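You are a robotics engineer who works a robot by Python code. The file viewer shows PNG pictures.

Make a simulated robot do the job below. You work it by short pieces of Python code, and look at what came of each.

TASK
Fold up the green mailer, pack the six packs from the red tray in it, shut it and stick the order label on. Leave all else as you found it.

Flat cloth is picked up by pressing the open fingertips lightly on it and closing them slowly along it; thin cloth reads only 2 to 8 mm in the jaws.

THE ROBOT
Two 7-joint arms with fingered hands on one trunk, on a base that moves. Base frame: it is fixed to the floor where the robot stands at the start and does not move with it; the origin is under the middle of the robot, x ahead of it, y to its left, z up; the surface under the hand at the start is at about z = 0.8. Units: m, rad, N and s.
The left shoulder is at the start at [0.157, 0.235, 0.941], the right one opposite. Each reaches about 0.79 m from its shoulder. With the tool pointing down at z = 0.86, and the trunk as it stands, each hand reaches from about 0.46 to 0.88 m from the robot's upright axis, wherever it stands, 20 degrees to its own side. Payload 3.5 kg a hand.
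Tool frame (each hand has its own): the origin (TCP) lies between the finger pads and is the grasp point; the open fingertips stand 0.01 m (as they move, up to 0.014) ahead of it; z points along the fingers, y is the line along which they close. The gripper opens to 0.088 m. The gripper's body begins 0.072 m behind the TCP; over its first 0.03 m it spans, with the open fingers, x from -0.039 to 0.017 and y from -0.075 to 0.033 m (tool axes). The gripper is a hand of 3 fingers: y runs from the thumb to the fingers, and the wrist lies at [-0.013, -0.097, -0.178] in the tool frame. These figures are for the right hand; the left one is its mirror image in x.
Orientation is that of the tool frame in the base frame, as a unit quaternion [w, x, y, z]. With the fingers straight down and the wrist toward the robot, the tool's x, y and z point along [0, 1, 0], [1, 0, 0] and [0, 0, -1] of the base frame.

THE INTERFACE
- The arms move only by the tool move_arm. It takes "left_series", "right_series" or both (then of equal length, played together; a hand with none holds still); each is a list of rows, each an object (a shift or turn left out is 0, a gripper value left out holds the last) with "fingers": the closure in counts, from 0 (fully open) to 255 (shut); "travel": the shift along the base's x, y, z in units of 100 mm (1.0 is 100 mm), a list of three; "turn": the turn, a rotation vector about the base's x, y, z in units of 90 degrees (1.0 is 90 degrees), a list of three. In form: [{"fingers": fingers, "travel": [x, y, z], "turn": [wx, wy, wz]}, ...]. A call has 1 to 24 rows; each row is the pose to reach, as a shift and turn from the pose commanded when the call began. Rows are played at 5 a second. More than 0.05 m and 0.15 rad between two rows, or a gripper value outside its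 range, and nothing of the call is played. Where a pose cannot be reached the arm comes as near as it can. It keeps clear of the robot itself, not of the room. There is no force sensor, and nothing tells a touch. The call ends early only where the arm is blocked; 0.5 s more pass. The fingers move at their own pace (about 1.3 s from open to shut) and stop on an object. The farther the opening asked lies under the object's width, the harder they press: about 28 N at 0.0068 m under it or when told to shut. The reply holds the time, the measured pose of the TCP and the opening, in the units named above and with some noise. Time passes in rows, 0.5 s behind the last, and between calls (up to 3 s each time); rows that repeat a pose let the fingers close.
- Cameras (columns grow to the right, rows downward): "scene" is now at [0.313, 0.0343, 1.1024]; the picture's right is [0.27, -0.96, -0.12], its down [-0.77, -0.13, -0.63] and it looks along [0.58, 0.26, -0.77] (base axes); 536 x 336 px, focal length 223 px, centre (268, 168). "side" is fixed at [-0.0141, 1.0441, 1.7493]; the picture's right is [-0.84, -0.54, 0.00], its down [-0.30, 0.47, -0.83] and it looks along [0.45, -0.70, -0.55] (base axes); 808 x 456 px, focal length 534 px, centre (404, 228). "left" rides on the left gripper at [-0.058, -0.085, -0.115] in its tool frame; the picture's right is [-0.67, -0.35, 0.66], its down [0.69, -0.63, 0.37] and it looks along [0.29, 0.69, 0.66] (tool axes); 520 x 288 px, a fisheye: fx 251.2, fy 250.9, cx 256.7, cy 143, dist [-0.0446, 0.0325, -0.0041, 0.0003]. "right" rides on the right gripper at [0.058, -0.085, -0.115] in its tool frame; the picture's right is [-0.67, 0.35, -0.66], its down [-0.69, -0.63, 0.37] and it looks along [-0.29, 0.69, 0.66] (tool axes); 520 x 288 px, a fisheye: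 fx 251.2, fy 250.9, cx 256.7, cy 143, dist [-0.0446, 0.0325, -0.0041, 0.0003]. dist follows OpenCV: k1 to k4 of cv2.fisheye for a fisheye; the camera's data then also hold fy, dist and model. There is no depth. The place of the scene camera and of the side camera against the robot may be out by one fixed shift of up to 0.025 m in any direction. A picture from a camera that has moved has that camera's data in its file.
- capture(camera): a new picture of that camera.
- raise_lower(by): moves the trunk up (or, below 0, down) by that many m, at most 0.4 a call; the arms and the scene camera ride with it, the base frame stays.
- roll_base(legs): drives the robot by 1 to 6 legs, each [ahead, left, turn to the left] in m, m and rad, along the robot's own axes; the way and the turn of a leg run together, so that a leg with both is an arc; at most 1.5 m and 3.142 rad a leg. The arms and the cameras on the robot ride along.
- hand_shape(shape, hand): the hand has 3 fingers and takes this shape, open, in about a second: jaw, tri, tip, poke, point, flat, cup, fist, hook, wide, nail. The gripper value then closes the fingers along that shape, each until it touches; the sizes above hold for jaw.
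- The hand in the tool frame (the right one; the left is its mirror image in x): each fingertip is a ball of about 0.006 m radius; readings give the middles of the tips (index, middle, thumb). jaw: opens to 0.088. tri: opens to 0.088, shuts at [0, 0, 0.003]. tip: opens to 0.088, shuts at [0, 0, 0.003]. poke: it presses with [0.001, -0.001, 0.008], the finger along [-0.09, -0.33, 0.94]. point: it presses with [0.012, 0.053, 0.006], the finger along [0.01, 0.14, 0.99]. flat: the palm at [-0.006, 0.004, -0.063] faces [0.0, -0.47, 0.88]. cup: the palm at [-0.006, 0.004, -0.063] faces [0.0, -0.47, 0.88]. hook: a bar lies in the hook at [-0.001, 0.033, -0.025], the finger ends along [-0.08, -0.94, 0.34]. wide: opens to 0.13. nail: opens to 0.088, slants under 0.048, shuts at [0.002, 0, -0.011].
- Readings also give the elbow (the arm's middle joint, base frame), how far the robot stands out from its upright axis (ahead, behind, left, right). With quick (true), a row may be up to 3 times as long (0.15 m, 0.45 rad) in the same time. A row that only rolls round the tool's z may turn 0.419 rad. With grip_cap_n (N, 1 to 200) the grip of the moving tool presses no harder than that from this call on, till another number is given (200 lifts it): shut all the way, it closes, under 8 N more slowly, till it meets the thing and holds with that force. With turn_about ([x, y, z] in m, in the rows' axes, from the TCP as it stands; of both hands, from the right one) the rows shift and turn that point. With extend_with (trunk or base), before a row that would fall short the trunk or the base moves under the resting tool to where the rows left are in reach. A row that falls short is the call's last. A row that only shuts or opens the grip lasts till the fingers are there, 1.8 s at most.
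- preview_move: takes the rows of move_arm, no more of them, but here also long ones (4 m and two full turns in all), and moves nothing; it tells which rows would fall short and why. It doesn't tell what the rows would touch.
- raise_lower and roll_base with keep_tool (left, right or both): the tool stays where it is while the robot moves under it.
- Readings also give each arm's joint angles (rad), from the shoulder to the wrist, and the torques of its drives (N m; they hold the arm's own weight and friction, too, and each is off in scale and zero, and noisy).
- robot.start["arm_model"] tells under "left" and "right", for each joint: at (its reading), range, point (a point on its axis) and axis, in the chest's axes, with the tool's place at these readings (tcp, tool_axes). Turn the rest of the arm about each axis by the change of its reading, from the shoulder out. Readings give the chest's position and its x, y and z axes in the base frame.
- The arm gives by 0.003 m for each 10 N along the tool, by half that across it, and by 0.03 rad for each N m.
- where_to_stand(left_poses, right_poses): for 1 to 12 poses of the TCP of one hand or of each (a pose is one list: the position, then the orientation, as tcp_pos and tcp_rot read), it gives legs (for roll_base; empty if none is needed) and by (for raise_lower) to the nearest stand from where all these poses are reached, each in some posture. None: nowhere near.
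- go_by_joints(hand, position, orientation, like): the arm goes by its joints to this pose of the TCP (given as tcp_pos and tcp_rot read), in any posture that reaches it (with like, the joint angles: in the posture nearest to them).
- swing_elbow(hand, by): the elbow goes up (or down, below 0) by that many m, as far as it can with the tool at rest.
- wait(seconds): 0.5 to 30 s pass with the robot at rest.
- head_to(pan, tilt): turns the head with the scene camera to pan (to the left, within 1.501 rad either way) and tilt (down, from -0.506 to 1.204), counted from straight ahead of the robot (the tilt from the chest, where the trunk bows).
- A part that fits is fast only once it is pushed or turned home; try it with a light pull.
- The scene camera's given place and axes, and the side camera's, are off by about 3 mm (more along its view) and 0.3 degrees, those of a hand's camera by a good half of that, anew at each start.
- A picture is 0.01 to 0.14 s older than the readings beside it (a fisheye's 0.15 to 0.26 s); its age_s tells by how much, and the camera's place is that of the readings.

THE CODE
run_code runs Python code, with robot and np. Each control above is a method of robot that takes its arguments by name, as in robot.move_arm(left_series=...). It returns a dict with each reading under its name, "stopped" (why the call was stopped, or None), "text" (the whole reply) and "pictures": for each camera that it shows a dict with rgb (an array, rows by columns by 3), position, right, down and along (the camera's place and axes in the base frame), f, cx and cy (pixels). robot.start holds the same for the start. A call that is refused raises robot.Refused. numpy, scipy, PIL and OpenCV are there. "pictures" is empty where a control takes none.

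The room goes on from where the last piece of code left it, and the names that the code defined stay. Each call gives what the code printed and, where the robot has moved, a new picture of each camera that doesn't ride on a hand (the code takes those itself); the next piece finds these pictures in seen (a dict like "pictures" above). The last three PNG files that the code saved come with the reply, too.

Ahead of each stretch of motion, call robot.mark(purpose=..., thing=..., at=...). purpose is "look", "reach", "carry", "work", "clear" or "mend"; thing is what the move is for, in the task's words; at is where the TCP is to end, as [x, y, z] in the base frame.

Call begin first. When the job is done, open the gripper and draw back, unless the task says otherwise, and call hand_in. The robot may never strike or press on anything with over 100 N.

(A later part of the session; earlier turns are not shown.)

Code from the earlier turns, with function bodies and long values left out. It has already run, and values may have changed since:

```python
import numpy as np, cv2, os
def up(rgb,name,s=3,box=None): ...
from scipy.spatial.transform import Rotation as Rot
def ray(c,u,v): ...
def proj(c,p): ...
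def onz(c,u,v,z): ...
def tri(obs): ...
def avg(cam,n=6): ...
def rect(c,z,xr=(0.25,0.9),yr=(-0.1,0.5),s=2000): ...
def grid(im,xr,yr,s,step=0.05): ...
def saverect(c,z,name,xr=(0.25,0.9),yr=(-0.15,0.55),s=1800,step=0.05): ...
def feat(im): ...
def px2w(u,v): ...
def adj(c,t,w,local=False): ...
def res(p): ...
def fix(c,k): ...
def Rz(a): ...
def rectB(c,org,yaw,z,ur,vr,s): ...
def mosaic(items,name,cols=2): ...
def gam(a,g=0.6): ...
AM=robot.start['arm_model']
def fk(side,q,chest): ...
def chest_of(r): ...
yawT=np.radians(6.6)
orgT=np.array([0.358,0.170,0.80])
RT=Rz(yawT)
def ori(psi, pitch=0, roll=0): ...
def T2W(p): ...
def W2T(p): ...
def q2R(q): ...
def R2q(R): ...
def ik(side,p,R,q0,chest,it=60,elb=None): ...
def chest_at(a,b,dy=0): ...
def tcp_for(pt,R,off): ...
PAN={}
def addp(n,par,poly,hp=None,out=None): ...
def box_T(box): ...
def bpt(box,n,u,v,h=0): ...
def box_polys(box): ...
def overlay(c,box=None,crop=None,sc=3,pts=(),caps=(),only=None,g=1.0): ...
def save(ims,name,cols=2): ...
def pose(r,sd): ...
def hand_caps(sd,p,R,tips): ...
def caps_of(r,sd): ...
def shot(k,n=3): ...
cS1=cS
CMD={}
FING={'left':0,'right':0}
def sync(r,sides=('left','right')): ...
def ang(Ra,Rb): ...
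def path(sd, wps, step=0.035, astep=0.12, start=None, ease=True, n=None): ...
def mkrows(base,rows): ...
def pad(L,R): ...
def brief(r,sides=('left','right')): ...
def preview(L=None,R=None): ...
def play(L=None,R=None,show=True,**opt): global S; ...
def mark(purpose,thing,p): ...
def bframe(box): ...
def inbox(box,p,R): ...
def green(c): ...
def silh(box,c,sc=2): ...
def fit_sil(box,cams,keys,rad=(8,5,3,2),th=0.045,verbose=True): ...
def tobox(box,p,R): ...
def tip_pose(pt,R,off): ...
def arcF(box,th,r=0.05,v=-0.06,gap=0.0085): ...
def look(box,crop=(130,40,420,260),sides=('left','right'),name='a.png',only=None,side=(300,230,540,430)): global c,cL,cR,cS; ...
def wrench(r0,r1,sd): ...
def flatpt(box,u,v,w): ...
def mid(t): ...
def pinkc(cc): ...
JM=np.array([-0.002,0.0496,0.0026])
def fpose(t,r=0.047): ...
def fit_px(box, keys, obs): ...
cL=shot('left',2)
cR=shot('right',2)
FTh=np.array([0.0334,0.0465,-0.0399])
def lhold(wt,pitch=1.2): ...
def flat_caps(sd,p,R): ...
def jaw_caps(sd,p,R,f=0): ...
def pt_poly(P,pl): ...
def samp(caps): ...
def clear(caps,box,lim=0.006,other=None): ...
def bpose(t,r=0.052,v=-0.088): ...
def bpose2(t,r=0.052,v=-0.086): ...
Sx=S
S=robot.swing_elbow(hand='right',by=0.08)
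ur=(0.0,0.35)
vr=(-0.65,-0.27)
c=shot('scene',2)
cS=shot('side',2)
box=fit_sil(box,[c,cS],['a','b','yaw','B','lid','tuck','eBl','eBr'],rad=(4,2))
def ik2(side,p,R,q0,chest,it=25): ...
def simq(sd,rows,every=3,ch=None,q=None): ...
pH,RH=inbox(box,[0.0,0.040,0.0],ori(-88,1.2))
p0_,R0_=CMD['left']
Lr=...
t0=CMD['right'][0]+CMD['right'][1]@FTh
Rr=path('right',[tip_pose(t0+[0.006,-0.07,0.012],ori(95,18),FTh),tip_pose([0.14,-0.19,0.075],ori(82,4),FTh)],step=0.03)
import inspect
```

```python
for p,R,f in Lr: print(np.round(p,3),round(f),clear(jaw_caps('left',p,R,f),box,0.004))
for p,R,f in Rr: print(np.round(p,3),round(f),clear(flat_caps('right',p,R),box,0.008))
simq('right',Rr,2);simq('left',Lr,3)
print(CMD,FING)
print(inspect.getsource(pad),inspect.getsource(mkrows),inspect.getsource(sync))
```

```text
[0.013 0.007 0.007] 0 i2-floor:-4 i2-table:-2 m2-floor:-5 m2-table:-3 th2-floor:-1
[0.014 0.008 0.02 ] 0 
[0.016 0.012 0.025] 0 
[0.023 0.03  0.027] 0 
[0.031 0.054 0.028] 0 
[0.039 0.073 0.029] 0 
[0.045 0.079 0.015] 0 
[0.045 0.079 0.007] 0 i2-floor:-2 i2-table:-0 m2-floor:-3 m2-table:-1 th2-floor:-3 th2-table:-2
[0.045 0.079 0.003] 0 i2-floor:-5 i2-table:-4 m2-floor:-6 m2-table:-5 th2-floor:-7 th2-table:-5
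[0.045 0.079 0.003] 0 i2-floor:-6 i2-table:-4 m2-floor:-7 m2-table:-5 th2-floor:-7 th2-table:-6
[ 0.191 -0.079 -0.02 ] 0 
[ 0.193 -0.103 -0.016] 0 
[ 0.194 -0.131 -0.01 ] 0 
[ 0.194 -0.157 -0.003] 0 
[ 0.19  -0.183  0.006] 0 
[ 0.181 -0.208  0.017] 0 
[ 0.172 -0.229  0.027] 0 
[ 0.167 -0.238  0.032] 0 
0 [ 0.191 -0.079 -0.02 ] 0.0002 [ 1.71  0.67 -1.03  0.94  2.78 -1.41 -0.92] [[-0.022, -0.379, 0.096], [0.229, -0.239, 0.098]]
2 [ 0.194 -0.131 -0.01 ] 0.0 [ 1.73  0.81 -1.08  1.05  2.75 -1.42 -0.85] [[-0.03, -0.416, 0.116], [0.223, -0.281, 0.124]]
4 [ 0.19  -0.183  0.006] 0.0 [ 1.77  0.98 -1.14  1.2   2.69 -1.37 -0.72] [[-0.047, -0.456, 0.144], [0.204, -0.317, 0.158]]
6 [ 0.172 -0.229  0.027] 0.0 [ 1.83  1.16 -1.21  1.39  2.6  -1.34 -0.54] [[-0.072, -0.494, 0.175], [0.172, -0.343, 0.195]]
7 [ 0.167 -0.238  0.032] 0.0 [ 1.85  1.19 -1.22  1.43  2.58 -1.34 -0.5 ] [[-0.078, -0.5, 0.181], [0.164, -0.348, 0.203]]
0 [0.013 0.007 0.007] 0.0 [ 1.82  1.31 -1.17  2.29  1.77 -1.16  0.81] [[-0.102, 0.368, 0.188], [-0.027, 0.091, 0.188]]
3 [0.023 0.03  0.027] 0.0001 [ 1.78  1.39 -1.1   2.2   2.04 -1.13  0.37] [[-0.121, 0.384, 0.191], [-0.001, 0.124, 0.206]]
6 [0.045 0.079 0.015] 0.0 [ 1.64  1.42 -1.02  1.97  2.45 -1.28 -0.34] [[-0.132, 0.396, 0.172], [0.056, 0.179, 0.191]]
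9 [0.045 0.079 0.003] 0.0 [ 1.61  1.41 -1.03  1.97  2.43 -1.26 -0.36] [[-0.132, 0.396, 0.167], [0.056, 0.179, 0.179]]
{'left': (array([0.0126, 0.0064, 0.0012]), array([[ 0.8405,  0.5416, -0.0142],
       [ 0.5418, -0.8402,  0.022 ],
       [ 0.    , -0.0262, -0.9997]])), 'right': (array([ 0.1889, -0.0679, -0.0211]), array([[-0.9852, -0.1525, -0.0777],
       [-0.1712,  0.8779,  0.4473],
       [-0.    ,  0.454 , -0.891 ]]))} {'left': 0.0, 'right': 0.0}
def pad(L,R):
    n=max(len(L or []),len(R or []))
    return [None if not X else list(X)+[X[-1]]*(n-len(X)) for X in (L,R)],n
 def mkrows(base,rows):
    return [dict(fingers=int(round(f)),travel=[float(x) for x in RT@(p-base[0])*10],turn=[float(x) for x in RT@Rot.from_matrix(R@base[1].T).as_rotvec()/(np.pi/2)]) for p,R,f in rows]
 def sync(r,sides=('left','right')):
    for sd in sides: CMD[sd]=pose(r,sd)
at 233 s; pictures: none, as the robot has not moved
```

```python
mark('reach','green mailer: hold the floor, go to the right ears',Rr[-1][0])
play(L=Lr,R=Rr)
S=robot.hand_shape(shape='jaw',hand='right');FING['right']=0;brief(S,['right'])
look(box)
box2=fit_sil(box,[c,cS,cL,cR],['a','b','yaw','F','B','lid'])
```

```text
t 235.9 stopped None
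left p [0.0411 0.0777 0.0106] err [-3.5 -0.9  7.6] rot [-0.9 -0.2 -0. ] w 0.083 jaw elb [-0.133  0.401  0.166]
   tips [[0.0364, 0.0283, 0.0105], [0.0506, 0.0281, 0.0091], [0.0406, 0.1275, 0.0074]] loc [[-0.0051, 0.0493, 0.0019], [0.009, 0.0496, 0.0033], [-0.0001, -0.0499, 0.0014]]
   q [1.602, 1.433, -0.986, 2.002, 2.442, -1.258, -0.342] tq [3.49, 3.24, -0.37, 0.8, -1.04, -1.13, -0.04]
right p [ 0.1672 -0.2374  0.0296] err [ 0.2  0.4 -2.4] rot [-0.2 -0.2  0. ] w 0.0 flat elb [-0.072 -0.498  0.141]
   tips [[0.1682, -0.1577, 0.0551], [0.1882, -0.1515, 0.0516], [0.1393, -0.1882, 0.0732]] loc [[0.01, 0.0806, -0.0203], [-0.0089, 0.0892, -0.0161], [0.0343, 0.0476, -0.0407]]
   q [1.662, 1.127, -0.89, 1.445, 2.436, -1.513, -0.333] tq [13.57, 6.37, 5.69, 0.47, 0.41, 0.17, 0.11]
EXTRA ["left joints allow a turn about the tool's z of: [0.698, -2.269]", "right joints allow a turn about the tool's z of: [3.142, -0.698]"]
t 236.8 stopped None
right p [ 0.1671 -0.2374  0.0301] err [ 0.1  0.4 -1.9] rot [-0.2 -0.2  0. ] w 0.0839 jaw elb [-0.074 -0.502  0.139]
   tips [[0.1693, -0.186, 0.0308], [0.1826, -0.1878, 0.0306], [0.1512, -0.2794, 0.0243]] loc [[0.005, 0.0511, 0.0027], [-0.0084, 0.0512, 0.0029], [0.01, -0.0441, 0.0029]]
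   q [1.662, 1.129, -0.888, 1.445, 2.436, -1.513, -0.333] tq [13.27, 5.66, 5.32, 0.23, 0.25, 0.22, 0.05]
{'a': 0.0435, 'b': 0.0387, 'yaw': -1.5052, 'F': 85.0184, 'B': 74.3482, 'lid': -13.8944} 506 med 0.4
at 241 s; pictures: scene, side, a.png
```

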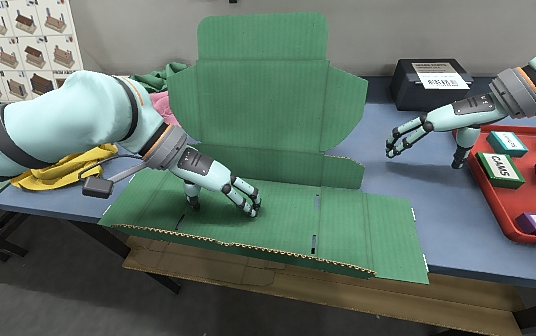

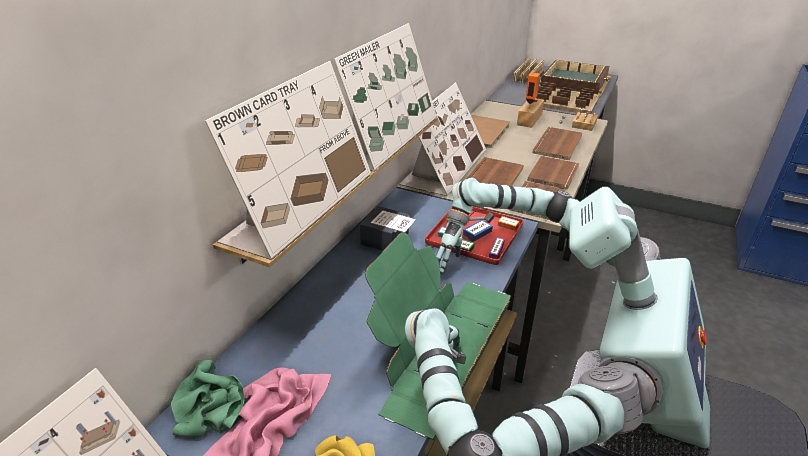

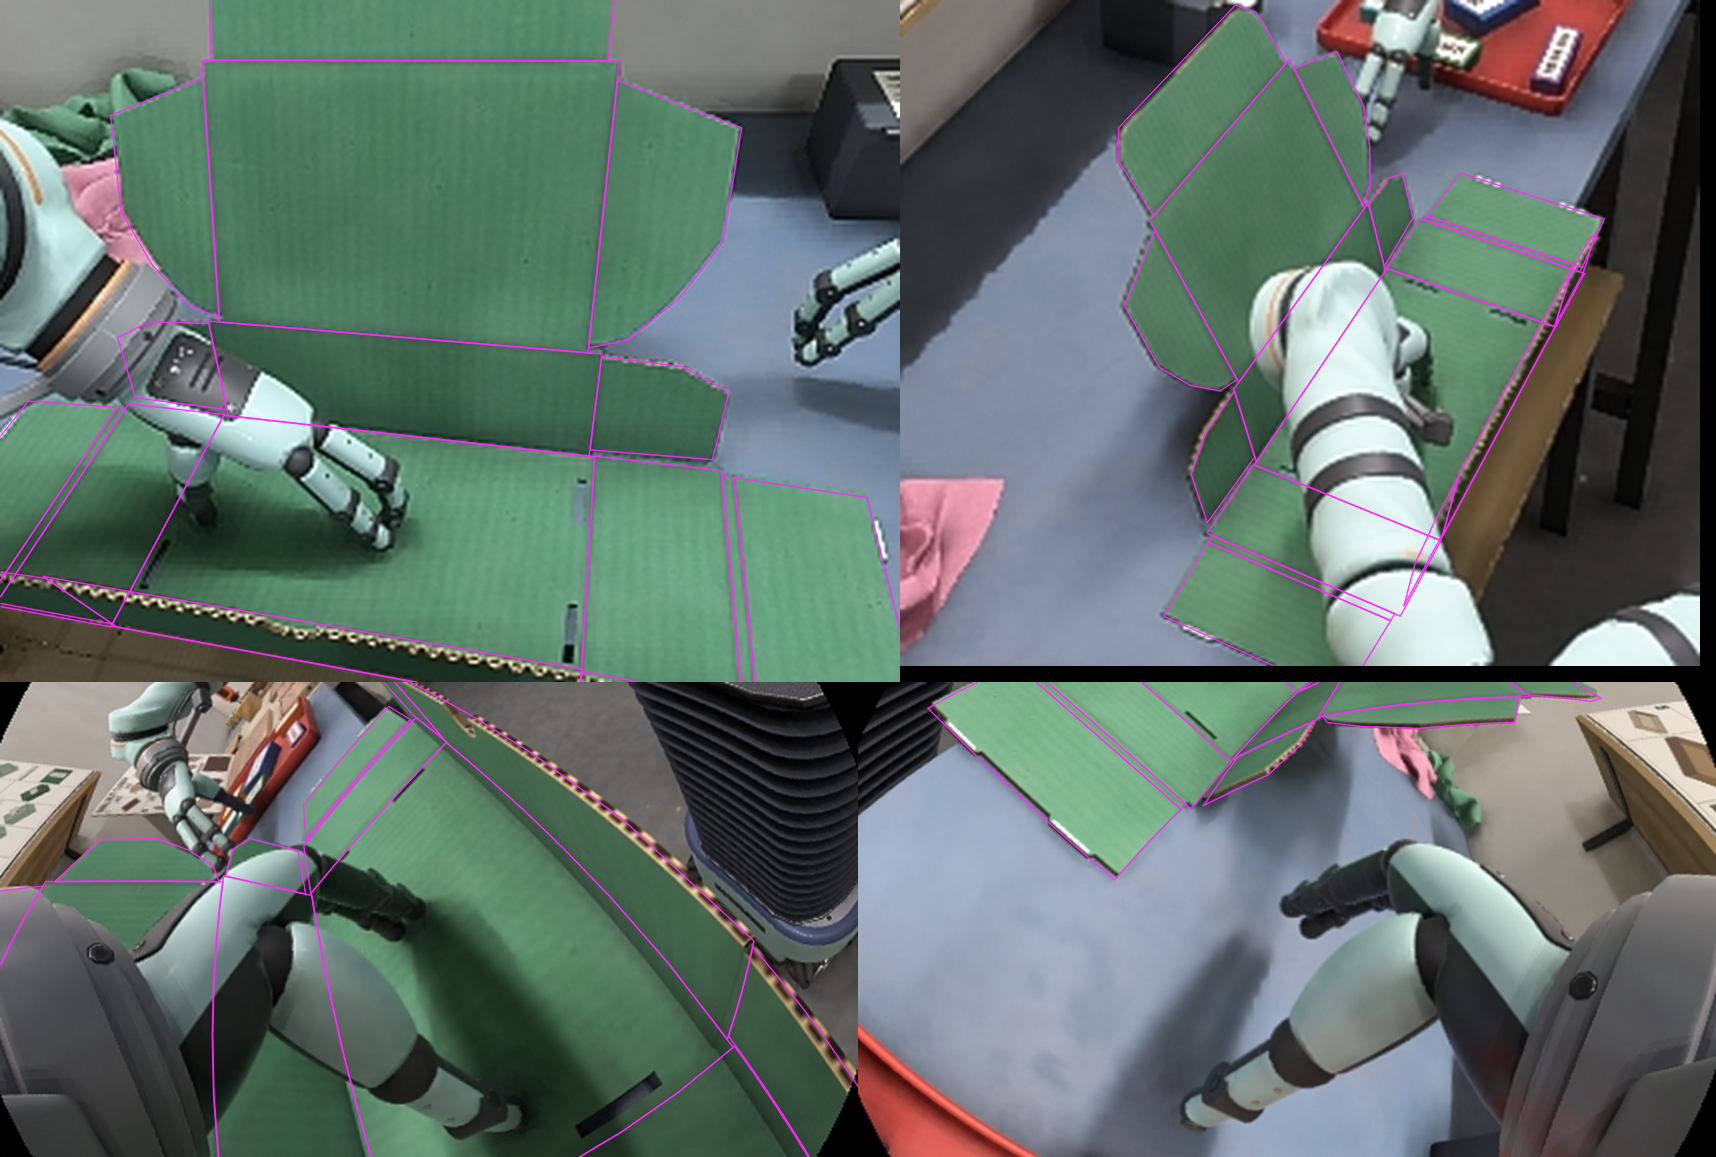

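```python
box=box2
def pan_dist(caps,box,n,keys=None):
    Ts=box_T(box);pl=box_polys(box)[n]-0.001*Ts[n][:3,2]
    return min((pt_poly(P,pl)-r-0.001).min() for k,(P,r) in samp(caps).items() if not keys or k in keys)
def ear_pose(sd,box,ear,th,R,rad=0.046,ht=0.036,gap=0.0,f=0):
    b=dict(box);b[ear]=th;su=1 if ear[1]=='B' else -1;sv=-1 if ear[2]=='r' else 1
    T=box_T(b)[ear];pt=bpt(b,ear,su*(0.0695+ht),sv*(0.11+rad));nr=-T[:3,2].copy();nr[2]=0;nr/=np.linalg.norm(nr)
    pt[2]=ht;off=np.array(JM)*np.array([1 if sd=='right' else -1,1,1])
    ds=np.arange(0.05,-0.02,-0.0005)
    for d in ds:
        p,_=tip_pose(pt+nr*d,R,off)
        if pan_dist(jaw_caps(sd,p,R,f),b,ear)<=gap: break
    return p,b
print(JM)
Rk=ori(88.5,8)
wps=[]
for th in [0,20,45,70,95,120,135,148]:
    p,b=ear_pose('right',box,'eBr',th,Rk,gap=0.008 if th==0 else 0)
    wps.append((p,Rk,0,0.02));print(th,np.round(p,3),np.round(tobox(box,p+Rk@JM,Rk)[0],3),clear(jaw_caps('right',p,Rk),b,0.008,jaw_caps('left',*pose(S,'left'))))
pre=wps[0][0]+np.array([0.012,-0.018,0.0])
Rr=path('right',[(pre,Rk,0,0.03)]+wps)
for p,R,f in Rr[:6]: print(np.round(p,3),clear(jaw_caps('right',p,R),box,0.008))
simq('right',Rr,4);preview(R=Rr);
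```

```text
[-0.002   0.0496  0.0026]
0 [ 0.146 -0.17   0.032] [ 0.11  -0.156  0.035] i2-eBr:8
20 [ 0.119 -0.173  0.032] [ 0.083 -0.16   0.035] i2-eBr:-0
45 [ 0.095 -0.167  0.032] [ 0.059 -0.154  0.035] i1-eBr:7 i2-eBr:-0
70 [ 0.078 -0.147  0.032] [ 0.041 -0.136  0.035] i1-eBr:4 i2-eBr:-0 m1-eBr:4 m2-eBr:3
95 [ 0.071 -0.127  0.032] [ 0.034 -0.115  0.035] i1-eBr:8 i2-eBr:1 m1-eBr:3 m2-eBr:-0
120 [ 0.072 -0.11   0.032] [ 0.034 -0.099  0.035] i2-eBr:7 m1-eBr:6 m2-eBr:-0
135 [ 0.075 -0.1    0.032] [ 0.037 -0.089  0.035] m1-eBr:8 m2-eBr:-0
148 [ 0.08  -0.091  0.032] [ 0.042 -0.08   0.035] m2-eBr:-0
[ 0.166 -0.224  0.032] 
[ 0.161 -0.198  0.032] 
[ 0.153 -0.175  0.032] 
[ 0.137 -0.171  0.032] i2-eBr:-3
[ 0.116 -0.173  0.032] i2-eBr:2 m2-eBr:-8
[ 0.096 -0.167  0.032] m2-eBr:7
0 [ 0.166 -0.224  0.032] 0.0 [ 1.66  1.09 -0.89  1.42  2.44 -1.51 -0.35] [[-0.068, -0.491, 0.137], [0.166, -0.337, 0.201]]
4 [ 0.116 -0.173  0.032] 0.0 [ 1.63  1.09 -0.87  1.64  2.39 -1.39 -0.29] [[-0.071, -0.494, 0.129], [0.125, -0.294, 0.194]]
8 [ 0.072 -0.115  0.032] 0.0 [ 1.67  1.04 -0.92  1.83  2.23 -1.26 -0.09] [[-0.06, -0.478, 0.131], [0.081, -0.236, 0.194]]
10 [ 0.08  -0.091  0.032] 0.0001 [ 1.71  0.96 -0.95  1.76  2.2  -1.26 -0.08] [[-0.047, -0.457, 0.131], [0.09, -0.212, 0.194]]
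PREVIEW 11 every row is in reach
right fingertips at the last pose, as now bent (base frame): [[0.44, 0.137, 0.836], [0.454, 0.139, 0.835], [0.453, 0.039, 0.823]]
at 243 s; pictures: scene, side
```

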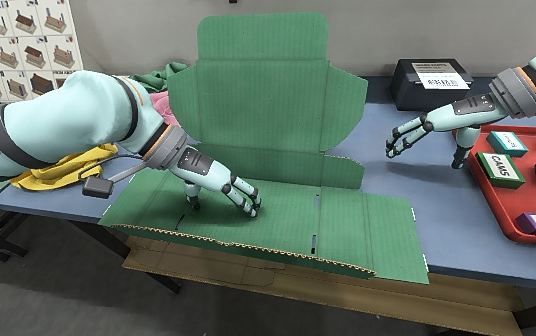

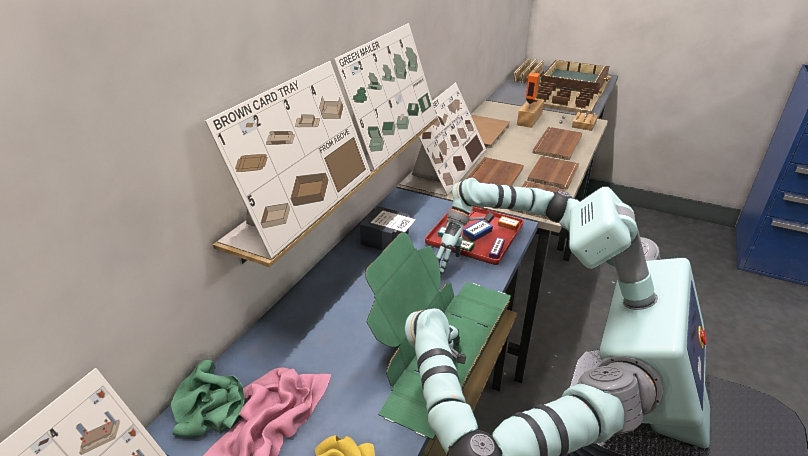

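```python
Rr=path('right',[(pre,Rk,0,0.03)]+[(p,R,f,0.015) for p,R,f,s in wps])
mark('work','green mailer: fold the back right ear in',Rr[-1][0])
play(R=Rr)
b=dict(box);b['eBr']=148
look(b,crop=(200,90,460,300))
b=fit_sil(b,[c,cS,cL,cR],['a','b','yaw','F','B','lid'])
```

```text
t 246.7 stopped None
right p [ 0.0817 -0.0909  0.0332] err [1.3 0.6 1.5] rot [-0.1 -0.  -0. ] w 0.0808 jaw elb [-0.049 -0.459  0.134]
   tips [[0.0779, -0.0403, 0.037], [0.0919, -0.0411, 0.037], [0.0804, -0.1398, 0.0253]] loc [[0.0052, 0.0505, 0.0032], [-0.0089, 0.0501, 0.0031], [0.0, -0.0495, 0.0011]]
   q [1.705, 0.965, -0.942, 1.777, 2.197, -1.26, -0.066] tq [13.32, 3.79, 5.54, -0.17, 0.1, 0.47, 0.1]
EXTRA ["right joints allow a turn about the tool's z of: [2.967, -1.047]"]
{'a': 0.0435, 'b': 0.0392, 'yaw': -1.5746, 'F': 84.9316, 'B': 64.4383, 'lid': -9.741} 550 med 0.38
at 251 s; pictures: scene, side, a.png
```

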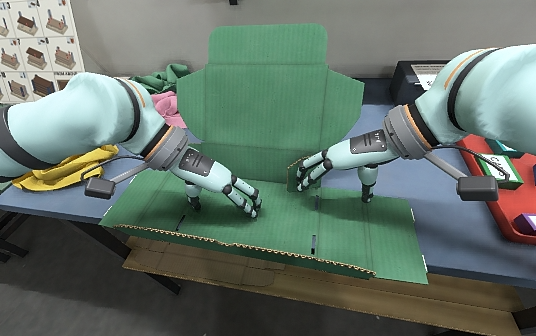

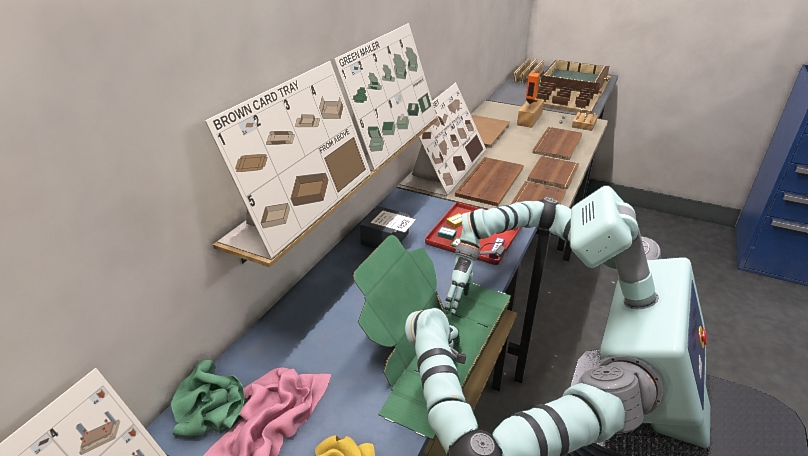

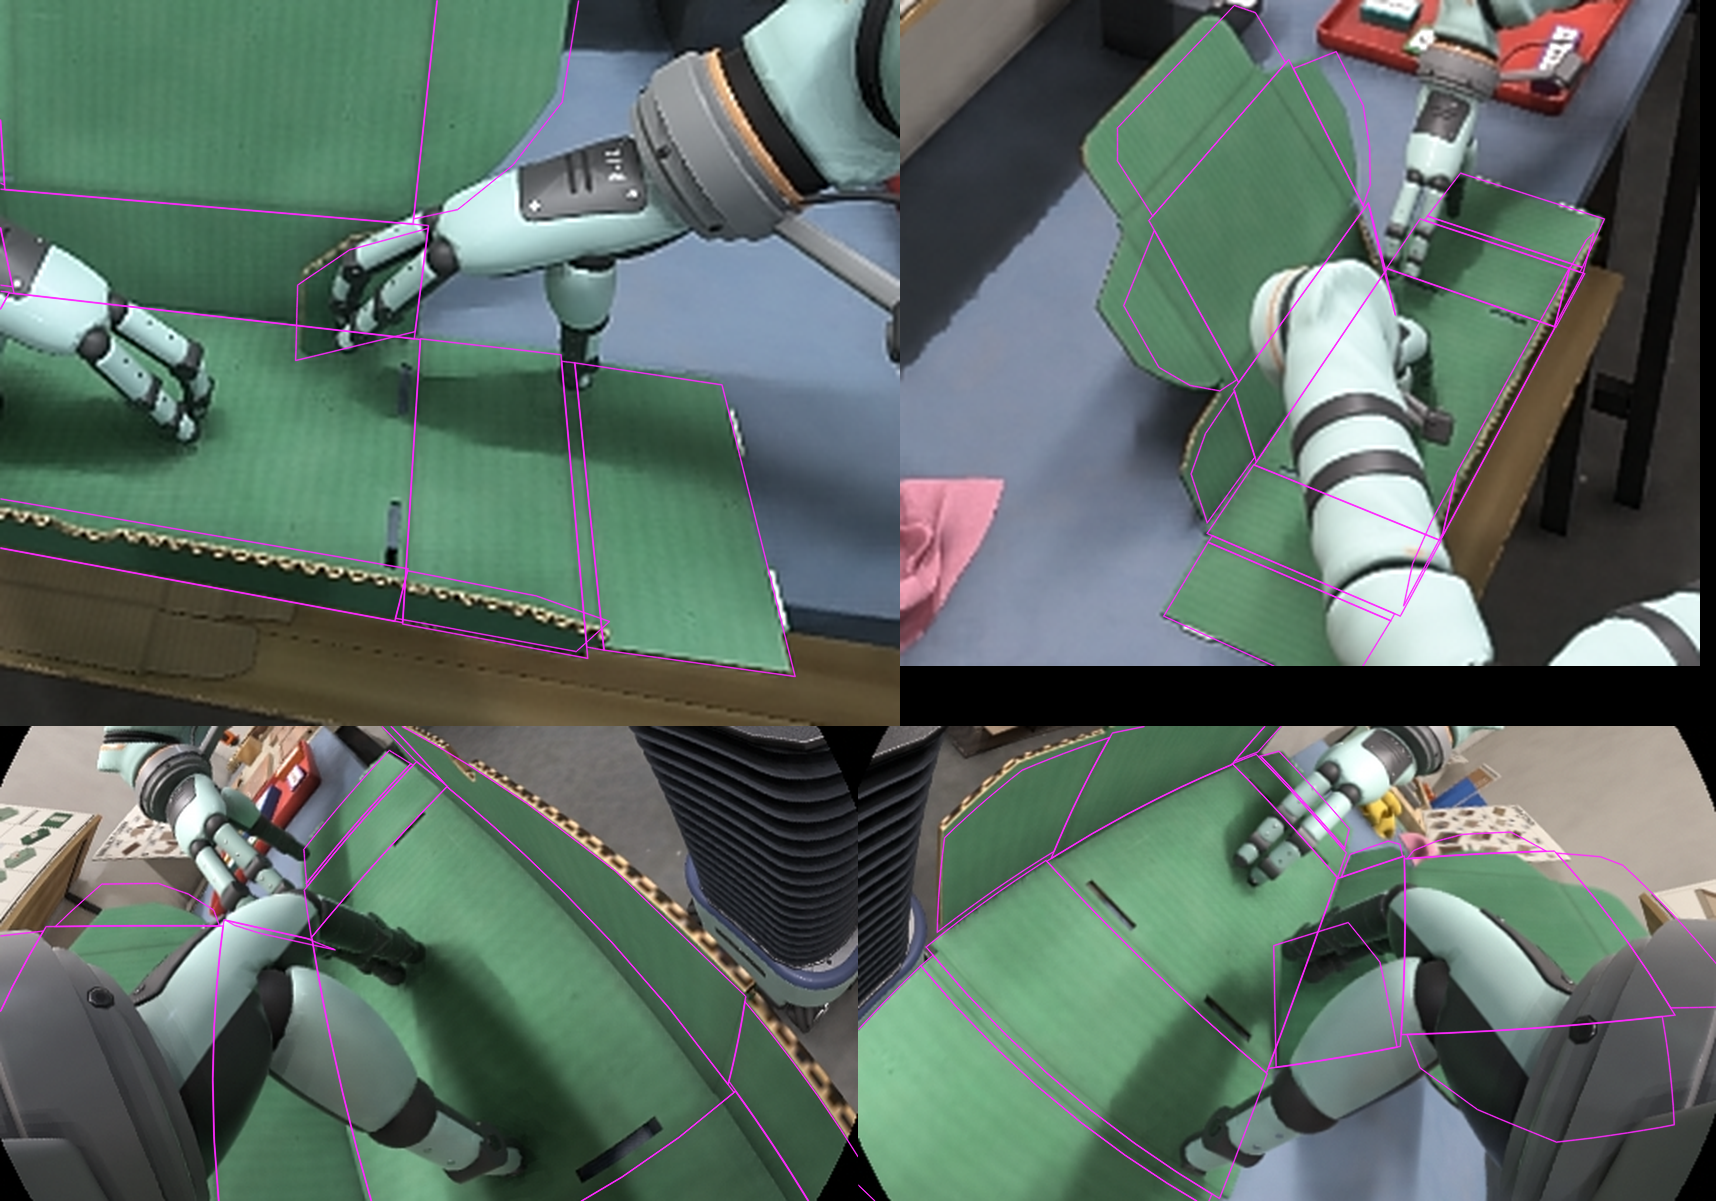

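```python
ims=[]
for th in (138,148):
    b['eBr']=th
    ims+=[overlay(cR,b,(200,70,380,250),4.5,only=['eBr','B'],g=0.6),overlay(c,b,(270,140,340,210),11,only=['eBr','B'],g=0.7)]
save(ims,'a.png')
```

```text
at 251 s; pictures: a.png
```

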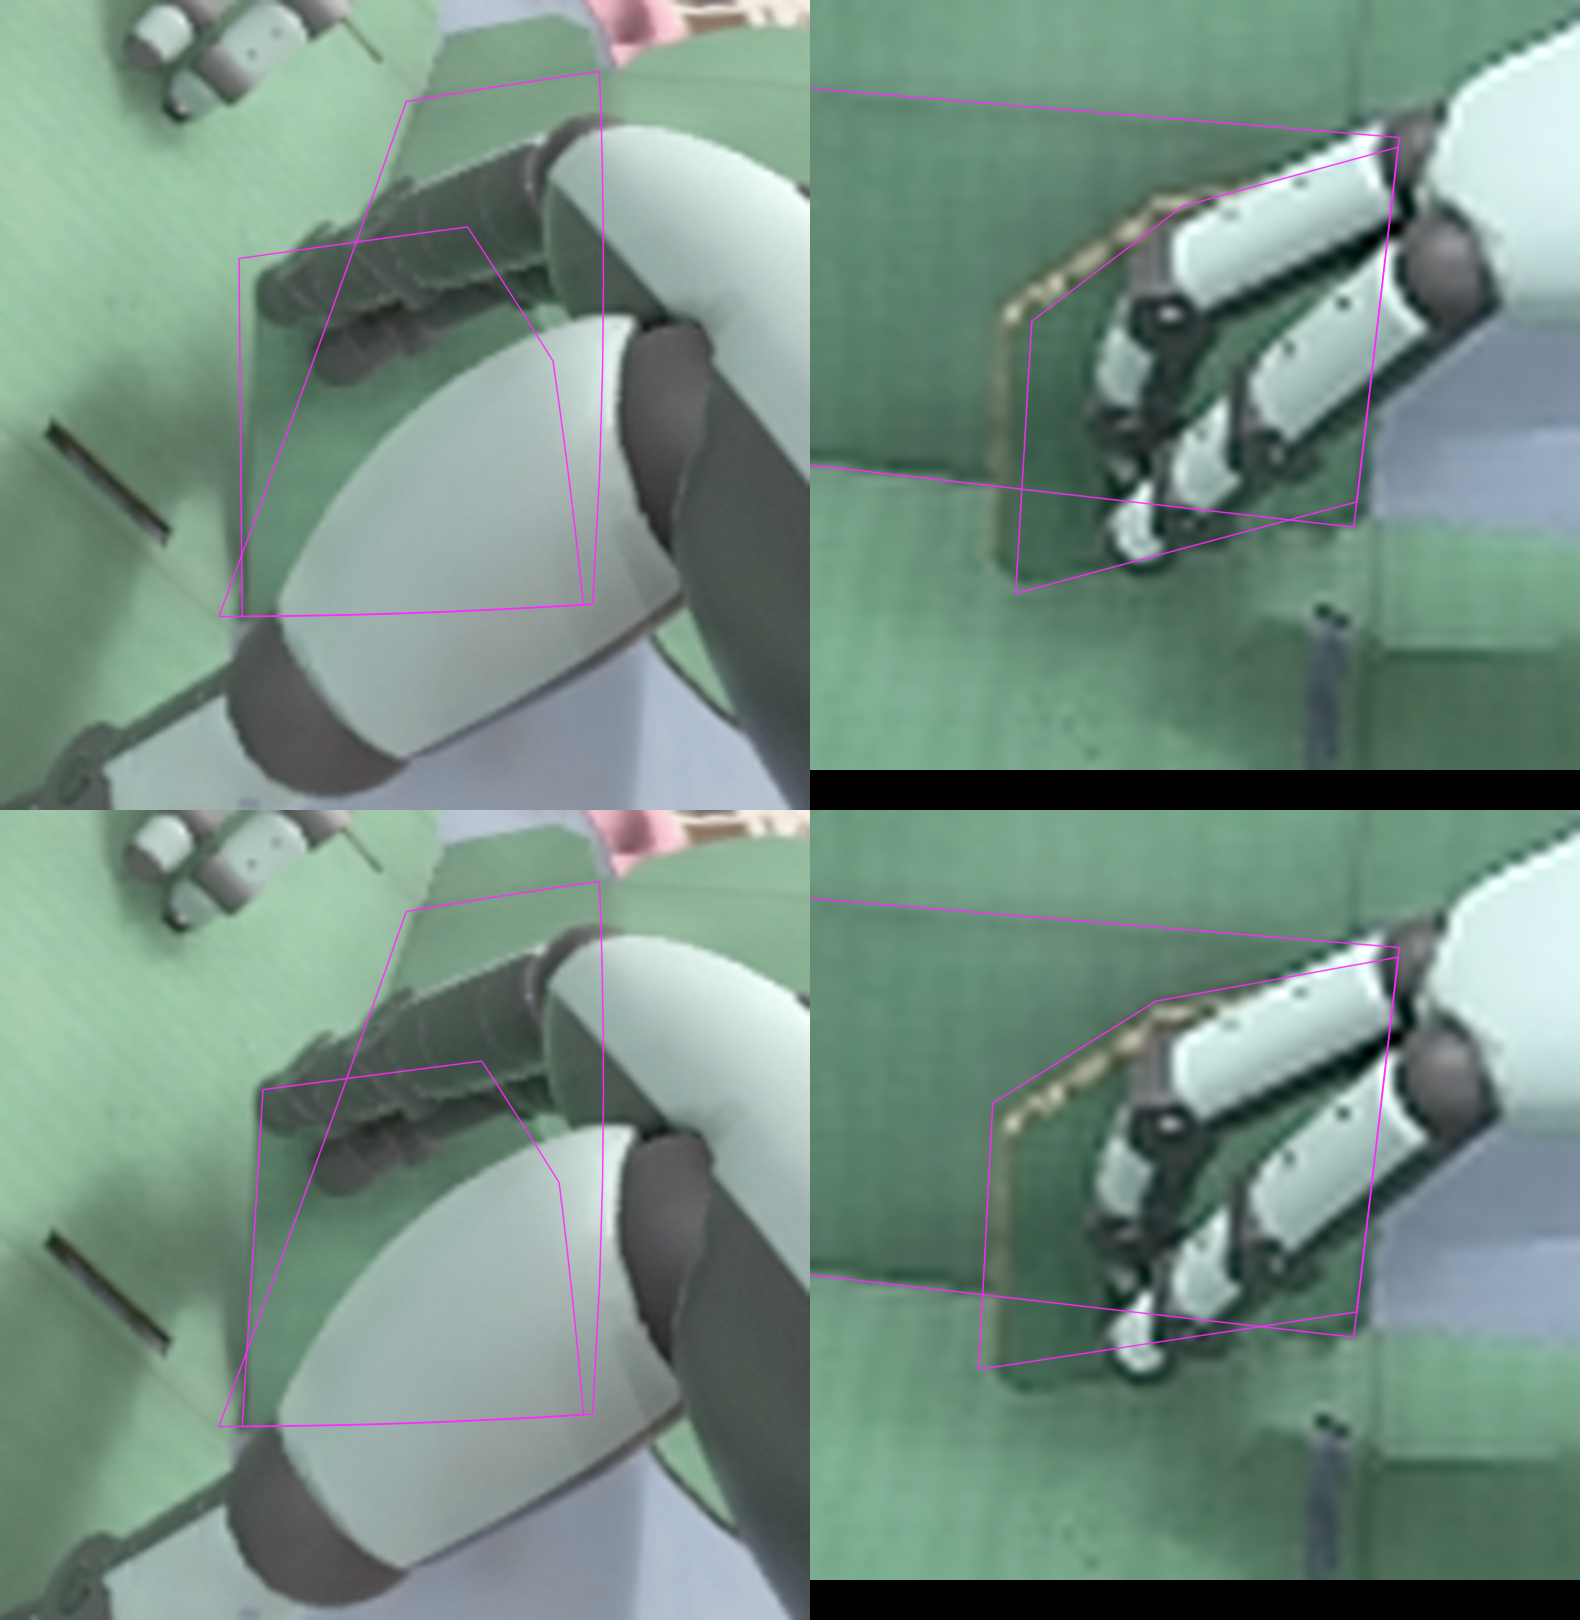

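```python
box.update(a=b['a'],b=b['b'],yaw=b['yaw'],eBr=80)
def tipw(sd,box,u,v,w,R,f=0):
    o,Rb=bframe(box);pt=o+Rb@np.array([u,v,0.]);pt[2]=w
    off=np.array(JM)*np.array([1 if sd=='right' else -1,1,1]);off[1]-=0.0435*f/255
    return tip_pose(pt,R,off)[0]
w1=[(tipw('right',box,*x,0.038,Rk),Rk,0,0.025) for x in [(0.018,-0.092),(-0.015,-0.125),(-0.045,-0.185),(-0.073,-0.203),(-0.098,-0.185)]]
wps=[]
for th in [0,20,45,70,95,120,135,150]:
    p,b=ear_pose('right',box,'eFr',th,Rk,gap=0.008 if th==0 else 0)
    wps.append((p,Rk,0,0.015));print(th,np.round(p,3),np.round(tobox(box,p+Rk@JM,Rk)[0],3),clear(jaw_caps('right',p,Rk),b,0.008,jaw_caps('left',*pose(S,'left'))))
Rr=path('right',w1+wps)
for p,R,f in Rr[:12]: print(np.round(tobox(box,p+R@JM,R)[0],3),clear(jaw_caps('right',p,R),box,0.008))
simq('right',Rr,4);preview(R=Rr);
```

```text
0 [-0.063 -0.163  0.032] [-0.099 -0.156  0.035] m2-eFr:8
20 [-0.038 -0.167  0.032] [-0.073 -0.159  0.035] m2-eFr:-0
45 [-0.014 -0.162  0.032] [-0.05  -0.153  0.035] m2-eFr:-0
70 [ 0.003 -0.146  0.032] [-0.033 -0.137  0.035] i2-eFr:5 m2-eFr:-0
95 [ 0.011 -0.124  0.032] [-0.026 -0.115  0.035] i1-eFr:6 i2-eFr:-0 m2-eFr:1
120 [ 0.011 -0.107  0.032] [-0.027 -0.097  0.035] i1-eFr:6 i2-eFr:-0 m2-eFr:6
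135 [ 0.007 -0.096  0.032] [-0.031 -0.087  0.035] i1-eFr:6 i2-eFr:-0
150 [ 0.001 -0.087  0.032] [-0.037 -0.077  0.035] i1-eFr:5 i2-eFr:-0
[ 0.034 -0.084  0.036] 
[ 0.015 -0.094  0.037] 
[-0.003 -0.111  0.037] m2-eBr:8
[-0.018 -0.13   0.037] 
[-0.029 -0.153  0.037] 
[-0.039 -0.176  0.037] 
[-0.055 -0.194  0.037] 
[-0.077 -0.202  0.037] 
[-0.098 -0.186  0.037] 
[-0.099 -0.168  0.036] 
[-0.099 -0.156  0.035] m2-eFr:8
[-0.088 -0.158  0.035] m1-eFr:8 m2-eFr:-3
0 [ 0.072 -0.095  0.033] 0.0001 [ 1.69  0.98 -0.94  1.8   2.19 -1.25 -0.06] [[-0.051, -0.463, 0.132], [0.081, -0.216, 0.195]]
4 [ 0.007 -0.163  0.034] 0.0 [ 1.55  1.27 -0.84  2.12  2.26 -1.19 -0.07] [[-0.11, -0.536, 0.143], [0.017, -0.284, 0.196]]
8 [-0.063 -0.194  0.034] 0.0 [ 1.42  1.51 -0.73  2.39  2.3  -1.06 -0.08] [[-0.167, -0.577, 0.166], [-0.053, -0.315, 0.196]]
12 [-0.034 -0.167  0.032] 0.0 [ 1.51  1.36 -0.81  2.29  2.22 -1.12  0.  ] [[-0.129, -0.553, 0.15], [-0.025, -0.288, 0.194]]
16 [ 0.01  -0.132  0.032] 0.0 [ 1.6   1.18 -0.88  2.1   2.18 -1.18  0.02] [[-0.088, -0.514, 0.138], [0.019, -0.253, 0.194]]
20 [ 0.001 -0.087  0.032] 0.0001 [ 1.68  1.05 -0.95  2.09  2.05 -1.16  0.16] [[-0.062, -0.48, 0.138], [0.01, -0.208, 0.194]]
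PREVIEW 21 every row is in reach
right fingertips at the last pose, as now bent (base frame): [[0.36, 0.133, 0.836], [0.374, 0.135, 0.834], [0.374, 0.035, 0.823]]
at 253 s; pictures: scene, side
```

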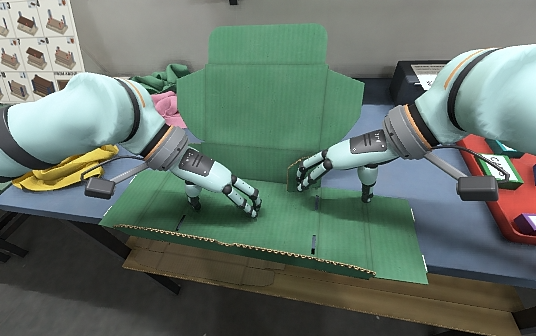

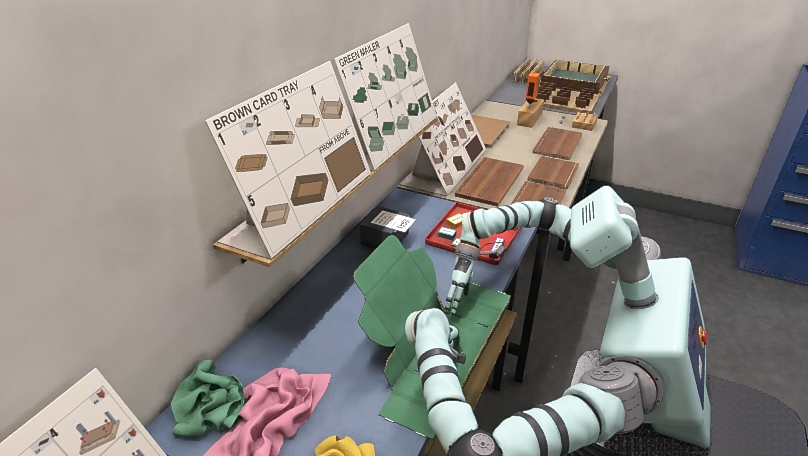

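```python
mark('work','green mailer: fold the front right ear in',Rr[-1][0])
play(R=Rr)
b=dict(box);b['eFr']=145;b['F']=80
look(b,crop=(200,90,460,300))
b=fit_sil(b,[c,cS,cL,cR],['a','b','yaw','F','B','lid','eBr'])
```

```text
t 258.1 stopped None
right p [ 0.0033 -0.0867  0.032 ] err [ 2.3 -0.2  0.3] rot [ 0.  -0.1 -0.2] w 0.0808 jaw elb [-0.06  -0.48   0.139]
   tips [[-0.0004, -0.0377, 0.0371], [0.0136, -0.037, 0.0359], [0.0018, -0.1356, 0.024]] loc [[0.0051, 0.0492, 0.0018], [-0.0089, 0.0501, 0.0031], [0.0, -0.0495, 0.0011]]
   q [1.7, 1.058, -0.949, 2.105, 2.058, -1.157, 0.18] tq [11.49, 3.07, 4.96, -0.12, 0.13, 0.43, 0.1]
EXTRA ["right joints allow a turn about the tool's z of: [2.618, -1.222]"]
{'a': 0.0443, 'b': 0.0386, 'yaw': -1.5494, 'F': 79.3602, 'B': 65.116, 'lid': -13.3162, 'eBr': 86.9401} 652 med 0.56
at 262 s; pictures: scene, side, a.png
```

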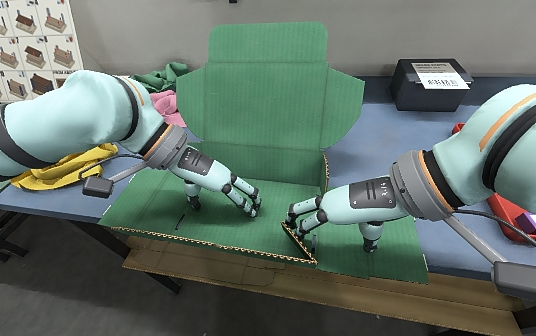

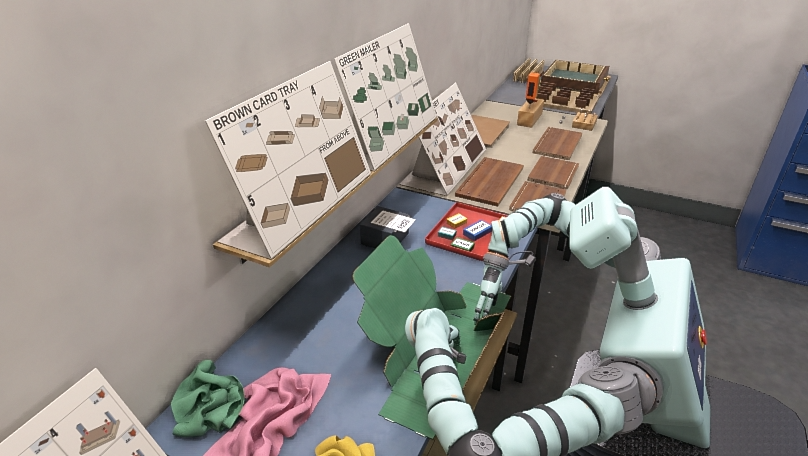

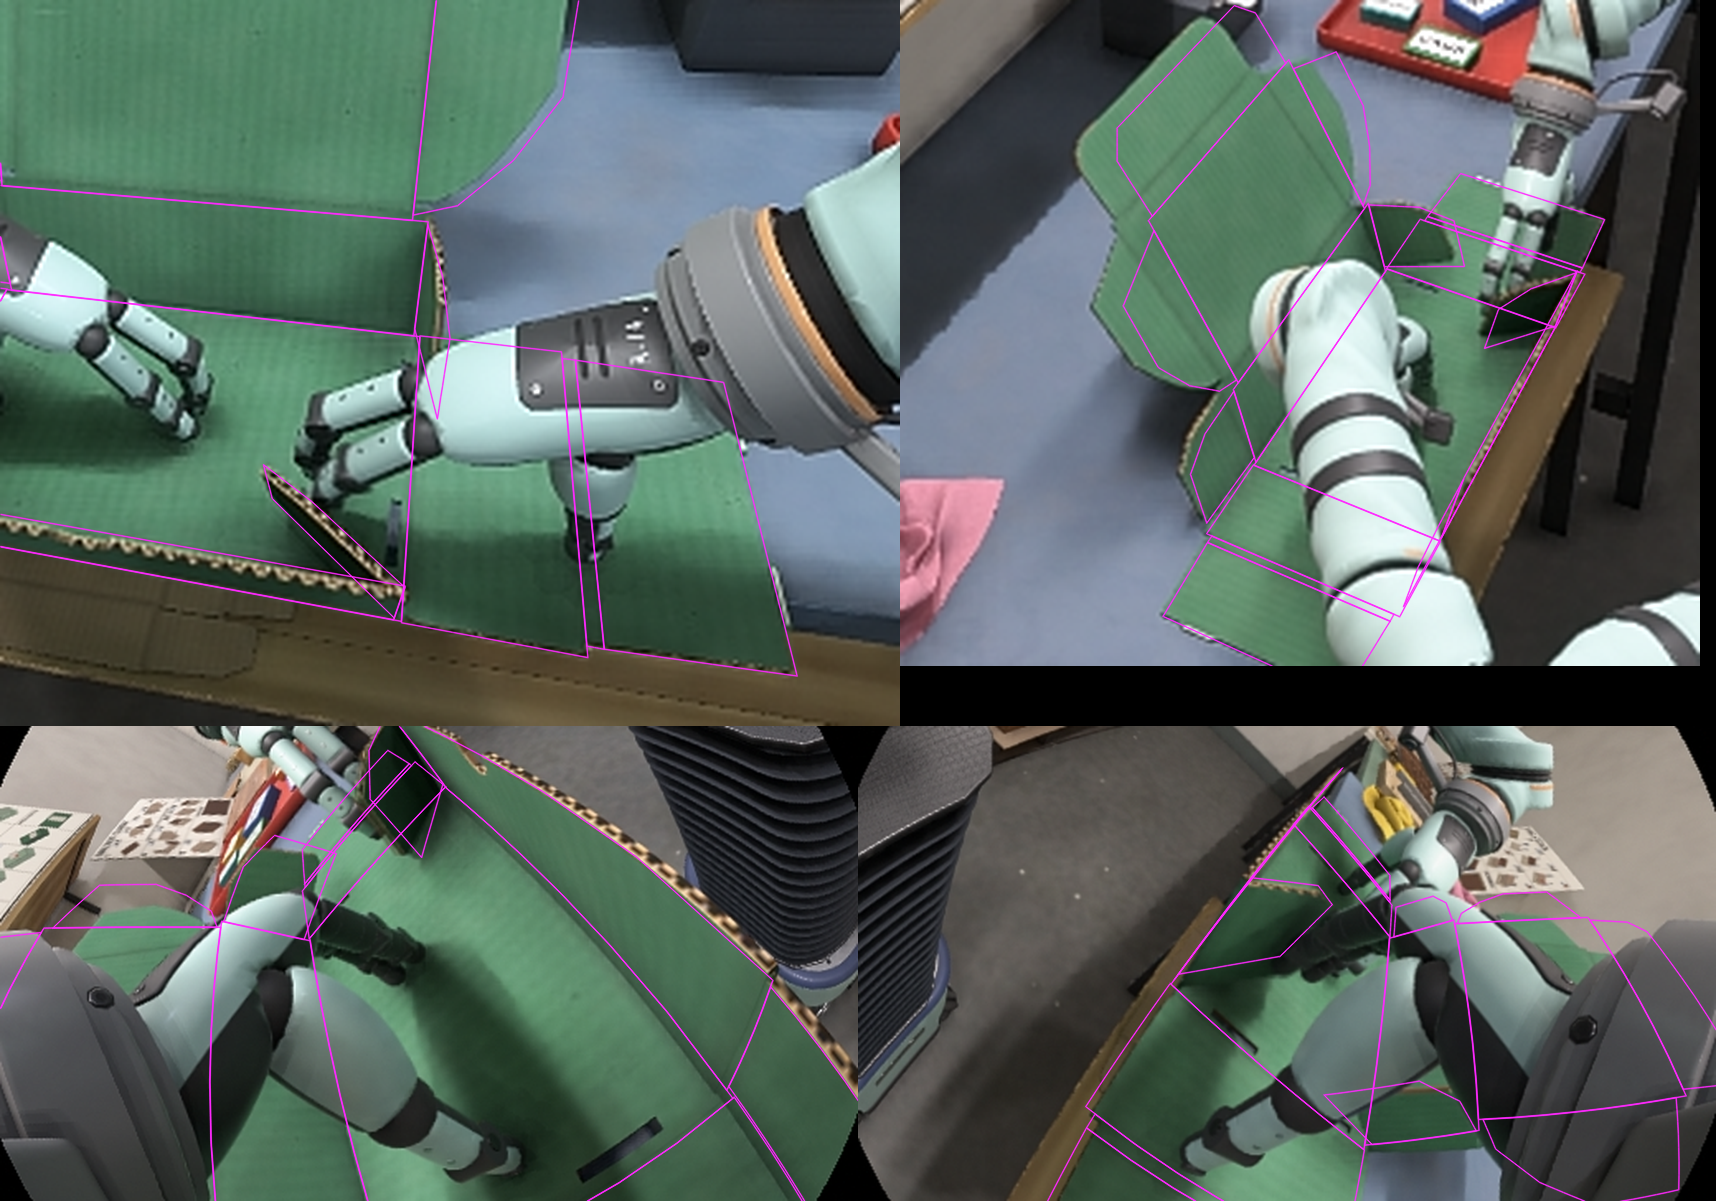

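```python
box.update({k:b[k] for k in ['a','b','yaw','F','B','lid','eBr']});box['eFr']=87
def earpt(box,B,rad=0.045,ht=0.03,ear='eBr',wall='B'):
    b=dict(box);b[wall]=B;su=1 if wall=='B' else -1;sv=-1 if ear[2]=='r' else 1
    return bpt(b,ear,su*(0.0695+ht),sv*(0.11+rad),-0.001)
Rp=ori(88.5,3)
TP=np.array([0,0,0.003])
pp=lambda B,R=Rp:tip_pose(earpt(box,B),R,TP)[0]
p0=pp(65.1);print(p0,pp(91))
w1=[(tipw('right',box,-0.02,-0.07,0.04,Rk),Rk,0,0.02),(tipw('right',box,0.008,-0.064,0.046,Rp),Rp,10,0.02),(p0,Rp,130,0.02)]
Ra=path('right',w1)+[(p0,Rp,255)]
for p,R,f in Ra: print(np.round(tobox(box,p,R)[0],3),round(f),clear(jaw_caps('right',p,R,f),box,0.008,jaw_caps('left',*pose(S,'left'))))
Rb_=[(pp(B),Rp,255) for B in (70,77,84,89,91)]
for B,(p,R,f) in zip((70,77,84,89,91),Rb_): print(np.round(tobox(box,p,R)[0],3),round(f),clear(jaw_caps('right',p,R,240),dict(box,B=B),0.008,jaw_caps('left',*pose(S,'left'))))
preview(R=Ra+Rb_);
```

```text
[ 0.0827 -0.0761  0.0505] [ 0.0653 -0.0756  0.0336]
[-0.033 -0.123  0.032] 0 
[-0.017 -0.118  0.036] 2 
[ 0.002 -0.114  0.044] 8 
[ 0.017 -0.113  0.046] 40 
[ 0.029 -0.113  0.048] 80 
[ 0.038 -0.113  0.049] 115 
[ 0.041 -0.114  0.049] 130 
[ 0.041 -0.114  0.049] 255 i2-eBr:-1 m2-eBr:-1 th2-eBr:-1
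[ 0.038 -0.114  0.047] 255 i2-eBr:2 m2-eBr:1 th2-eBr:1
[ 0.033 -0.114  0.042] 255 i2-eBr:2 m2-eBr:1 th2-eBr:1
[ 0.028 -0.114  0.038] 255 i2-eBr:2 m2-eBr:1 th2-eBr:1
[ 0.025 -0.114  0.034] 255 i2-eBr:2 m2-eBr:1 th2-eBr:1
[ 0.024 -0.114  0.032] 255 i2-eBr:2 m2-eBr:1 th2-eBr:1
PREVIEW 13 every row is in reach
right fingertips at the last pose, as now bent (base frame): [[0.424, 0.141, 0.831], [0.437, 0.153, 0.832], [0.437, 0.053, 0.829]]
at 264 s; pictures: scene, side
```

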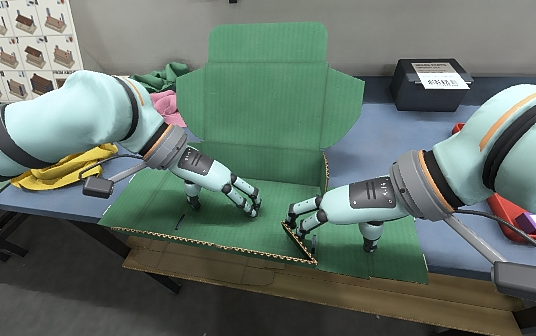

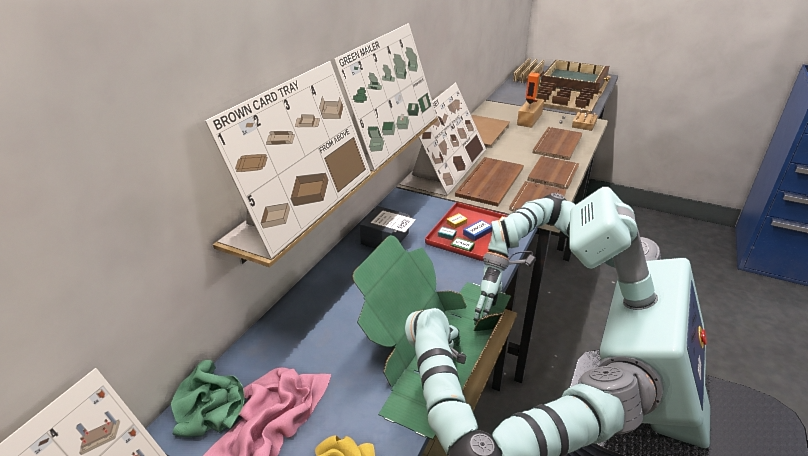

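```python
mark('work','green mailer: set the back wall upright by its right ear',Rb_[-1][0])
play(R=Ra,grip_cap_n=12,show=False);print(S['right_grip_width'])
play(R=Rb_)
b=dict(box);b['B']=90
look(b,crop=(200,60,460,290))
b=fit_sil(b,[c,cS,cL,cR],['a','b','yaw','F','B','lid'])
```

```text
0.0
t 271.4 stopped None
right p [ 0.0653 -0.0741  0.0347] err [-0.   1.5  1.1] rot [-0.2 -0.4  0.2] w 0.0 jaw elb [-0.037 -0.438  0.147]
   tips [[0.0634, -0.0734, 0.032], [0.0742, -0.0712, 0.0319], [0.0672, -0.0816, 0.0318]] loc [[0.0019, 0.0005, 0.0027], [-0.0088, 0.003, 0.003], [-0.002, -0.0076, 0.0025]]
   q [1.794, 0.923, -1.002, 1.805, 2.159, -1.314, 0.073] tq [10.7, 4.54, 4.51, -0.57, -0.14, -0.15, -0.01]
EXTRA ["right joints allow a turn about the tool's z of: [2.793, -1.047]"]
{'a': 0.0436, 'b': 0.0382, 'yaw': -1.5063, 'F': 79.8579, 'B': 86.4779, 'lid': -9.7285} 564 med 0.6
at 276 s; pictures: scene, side, a.png
```

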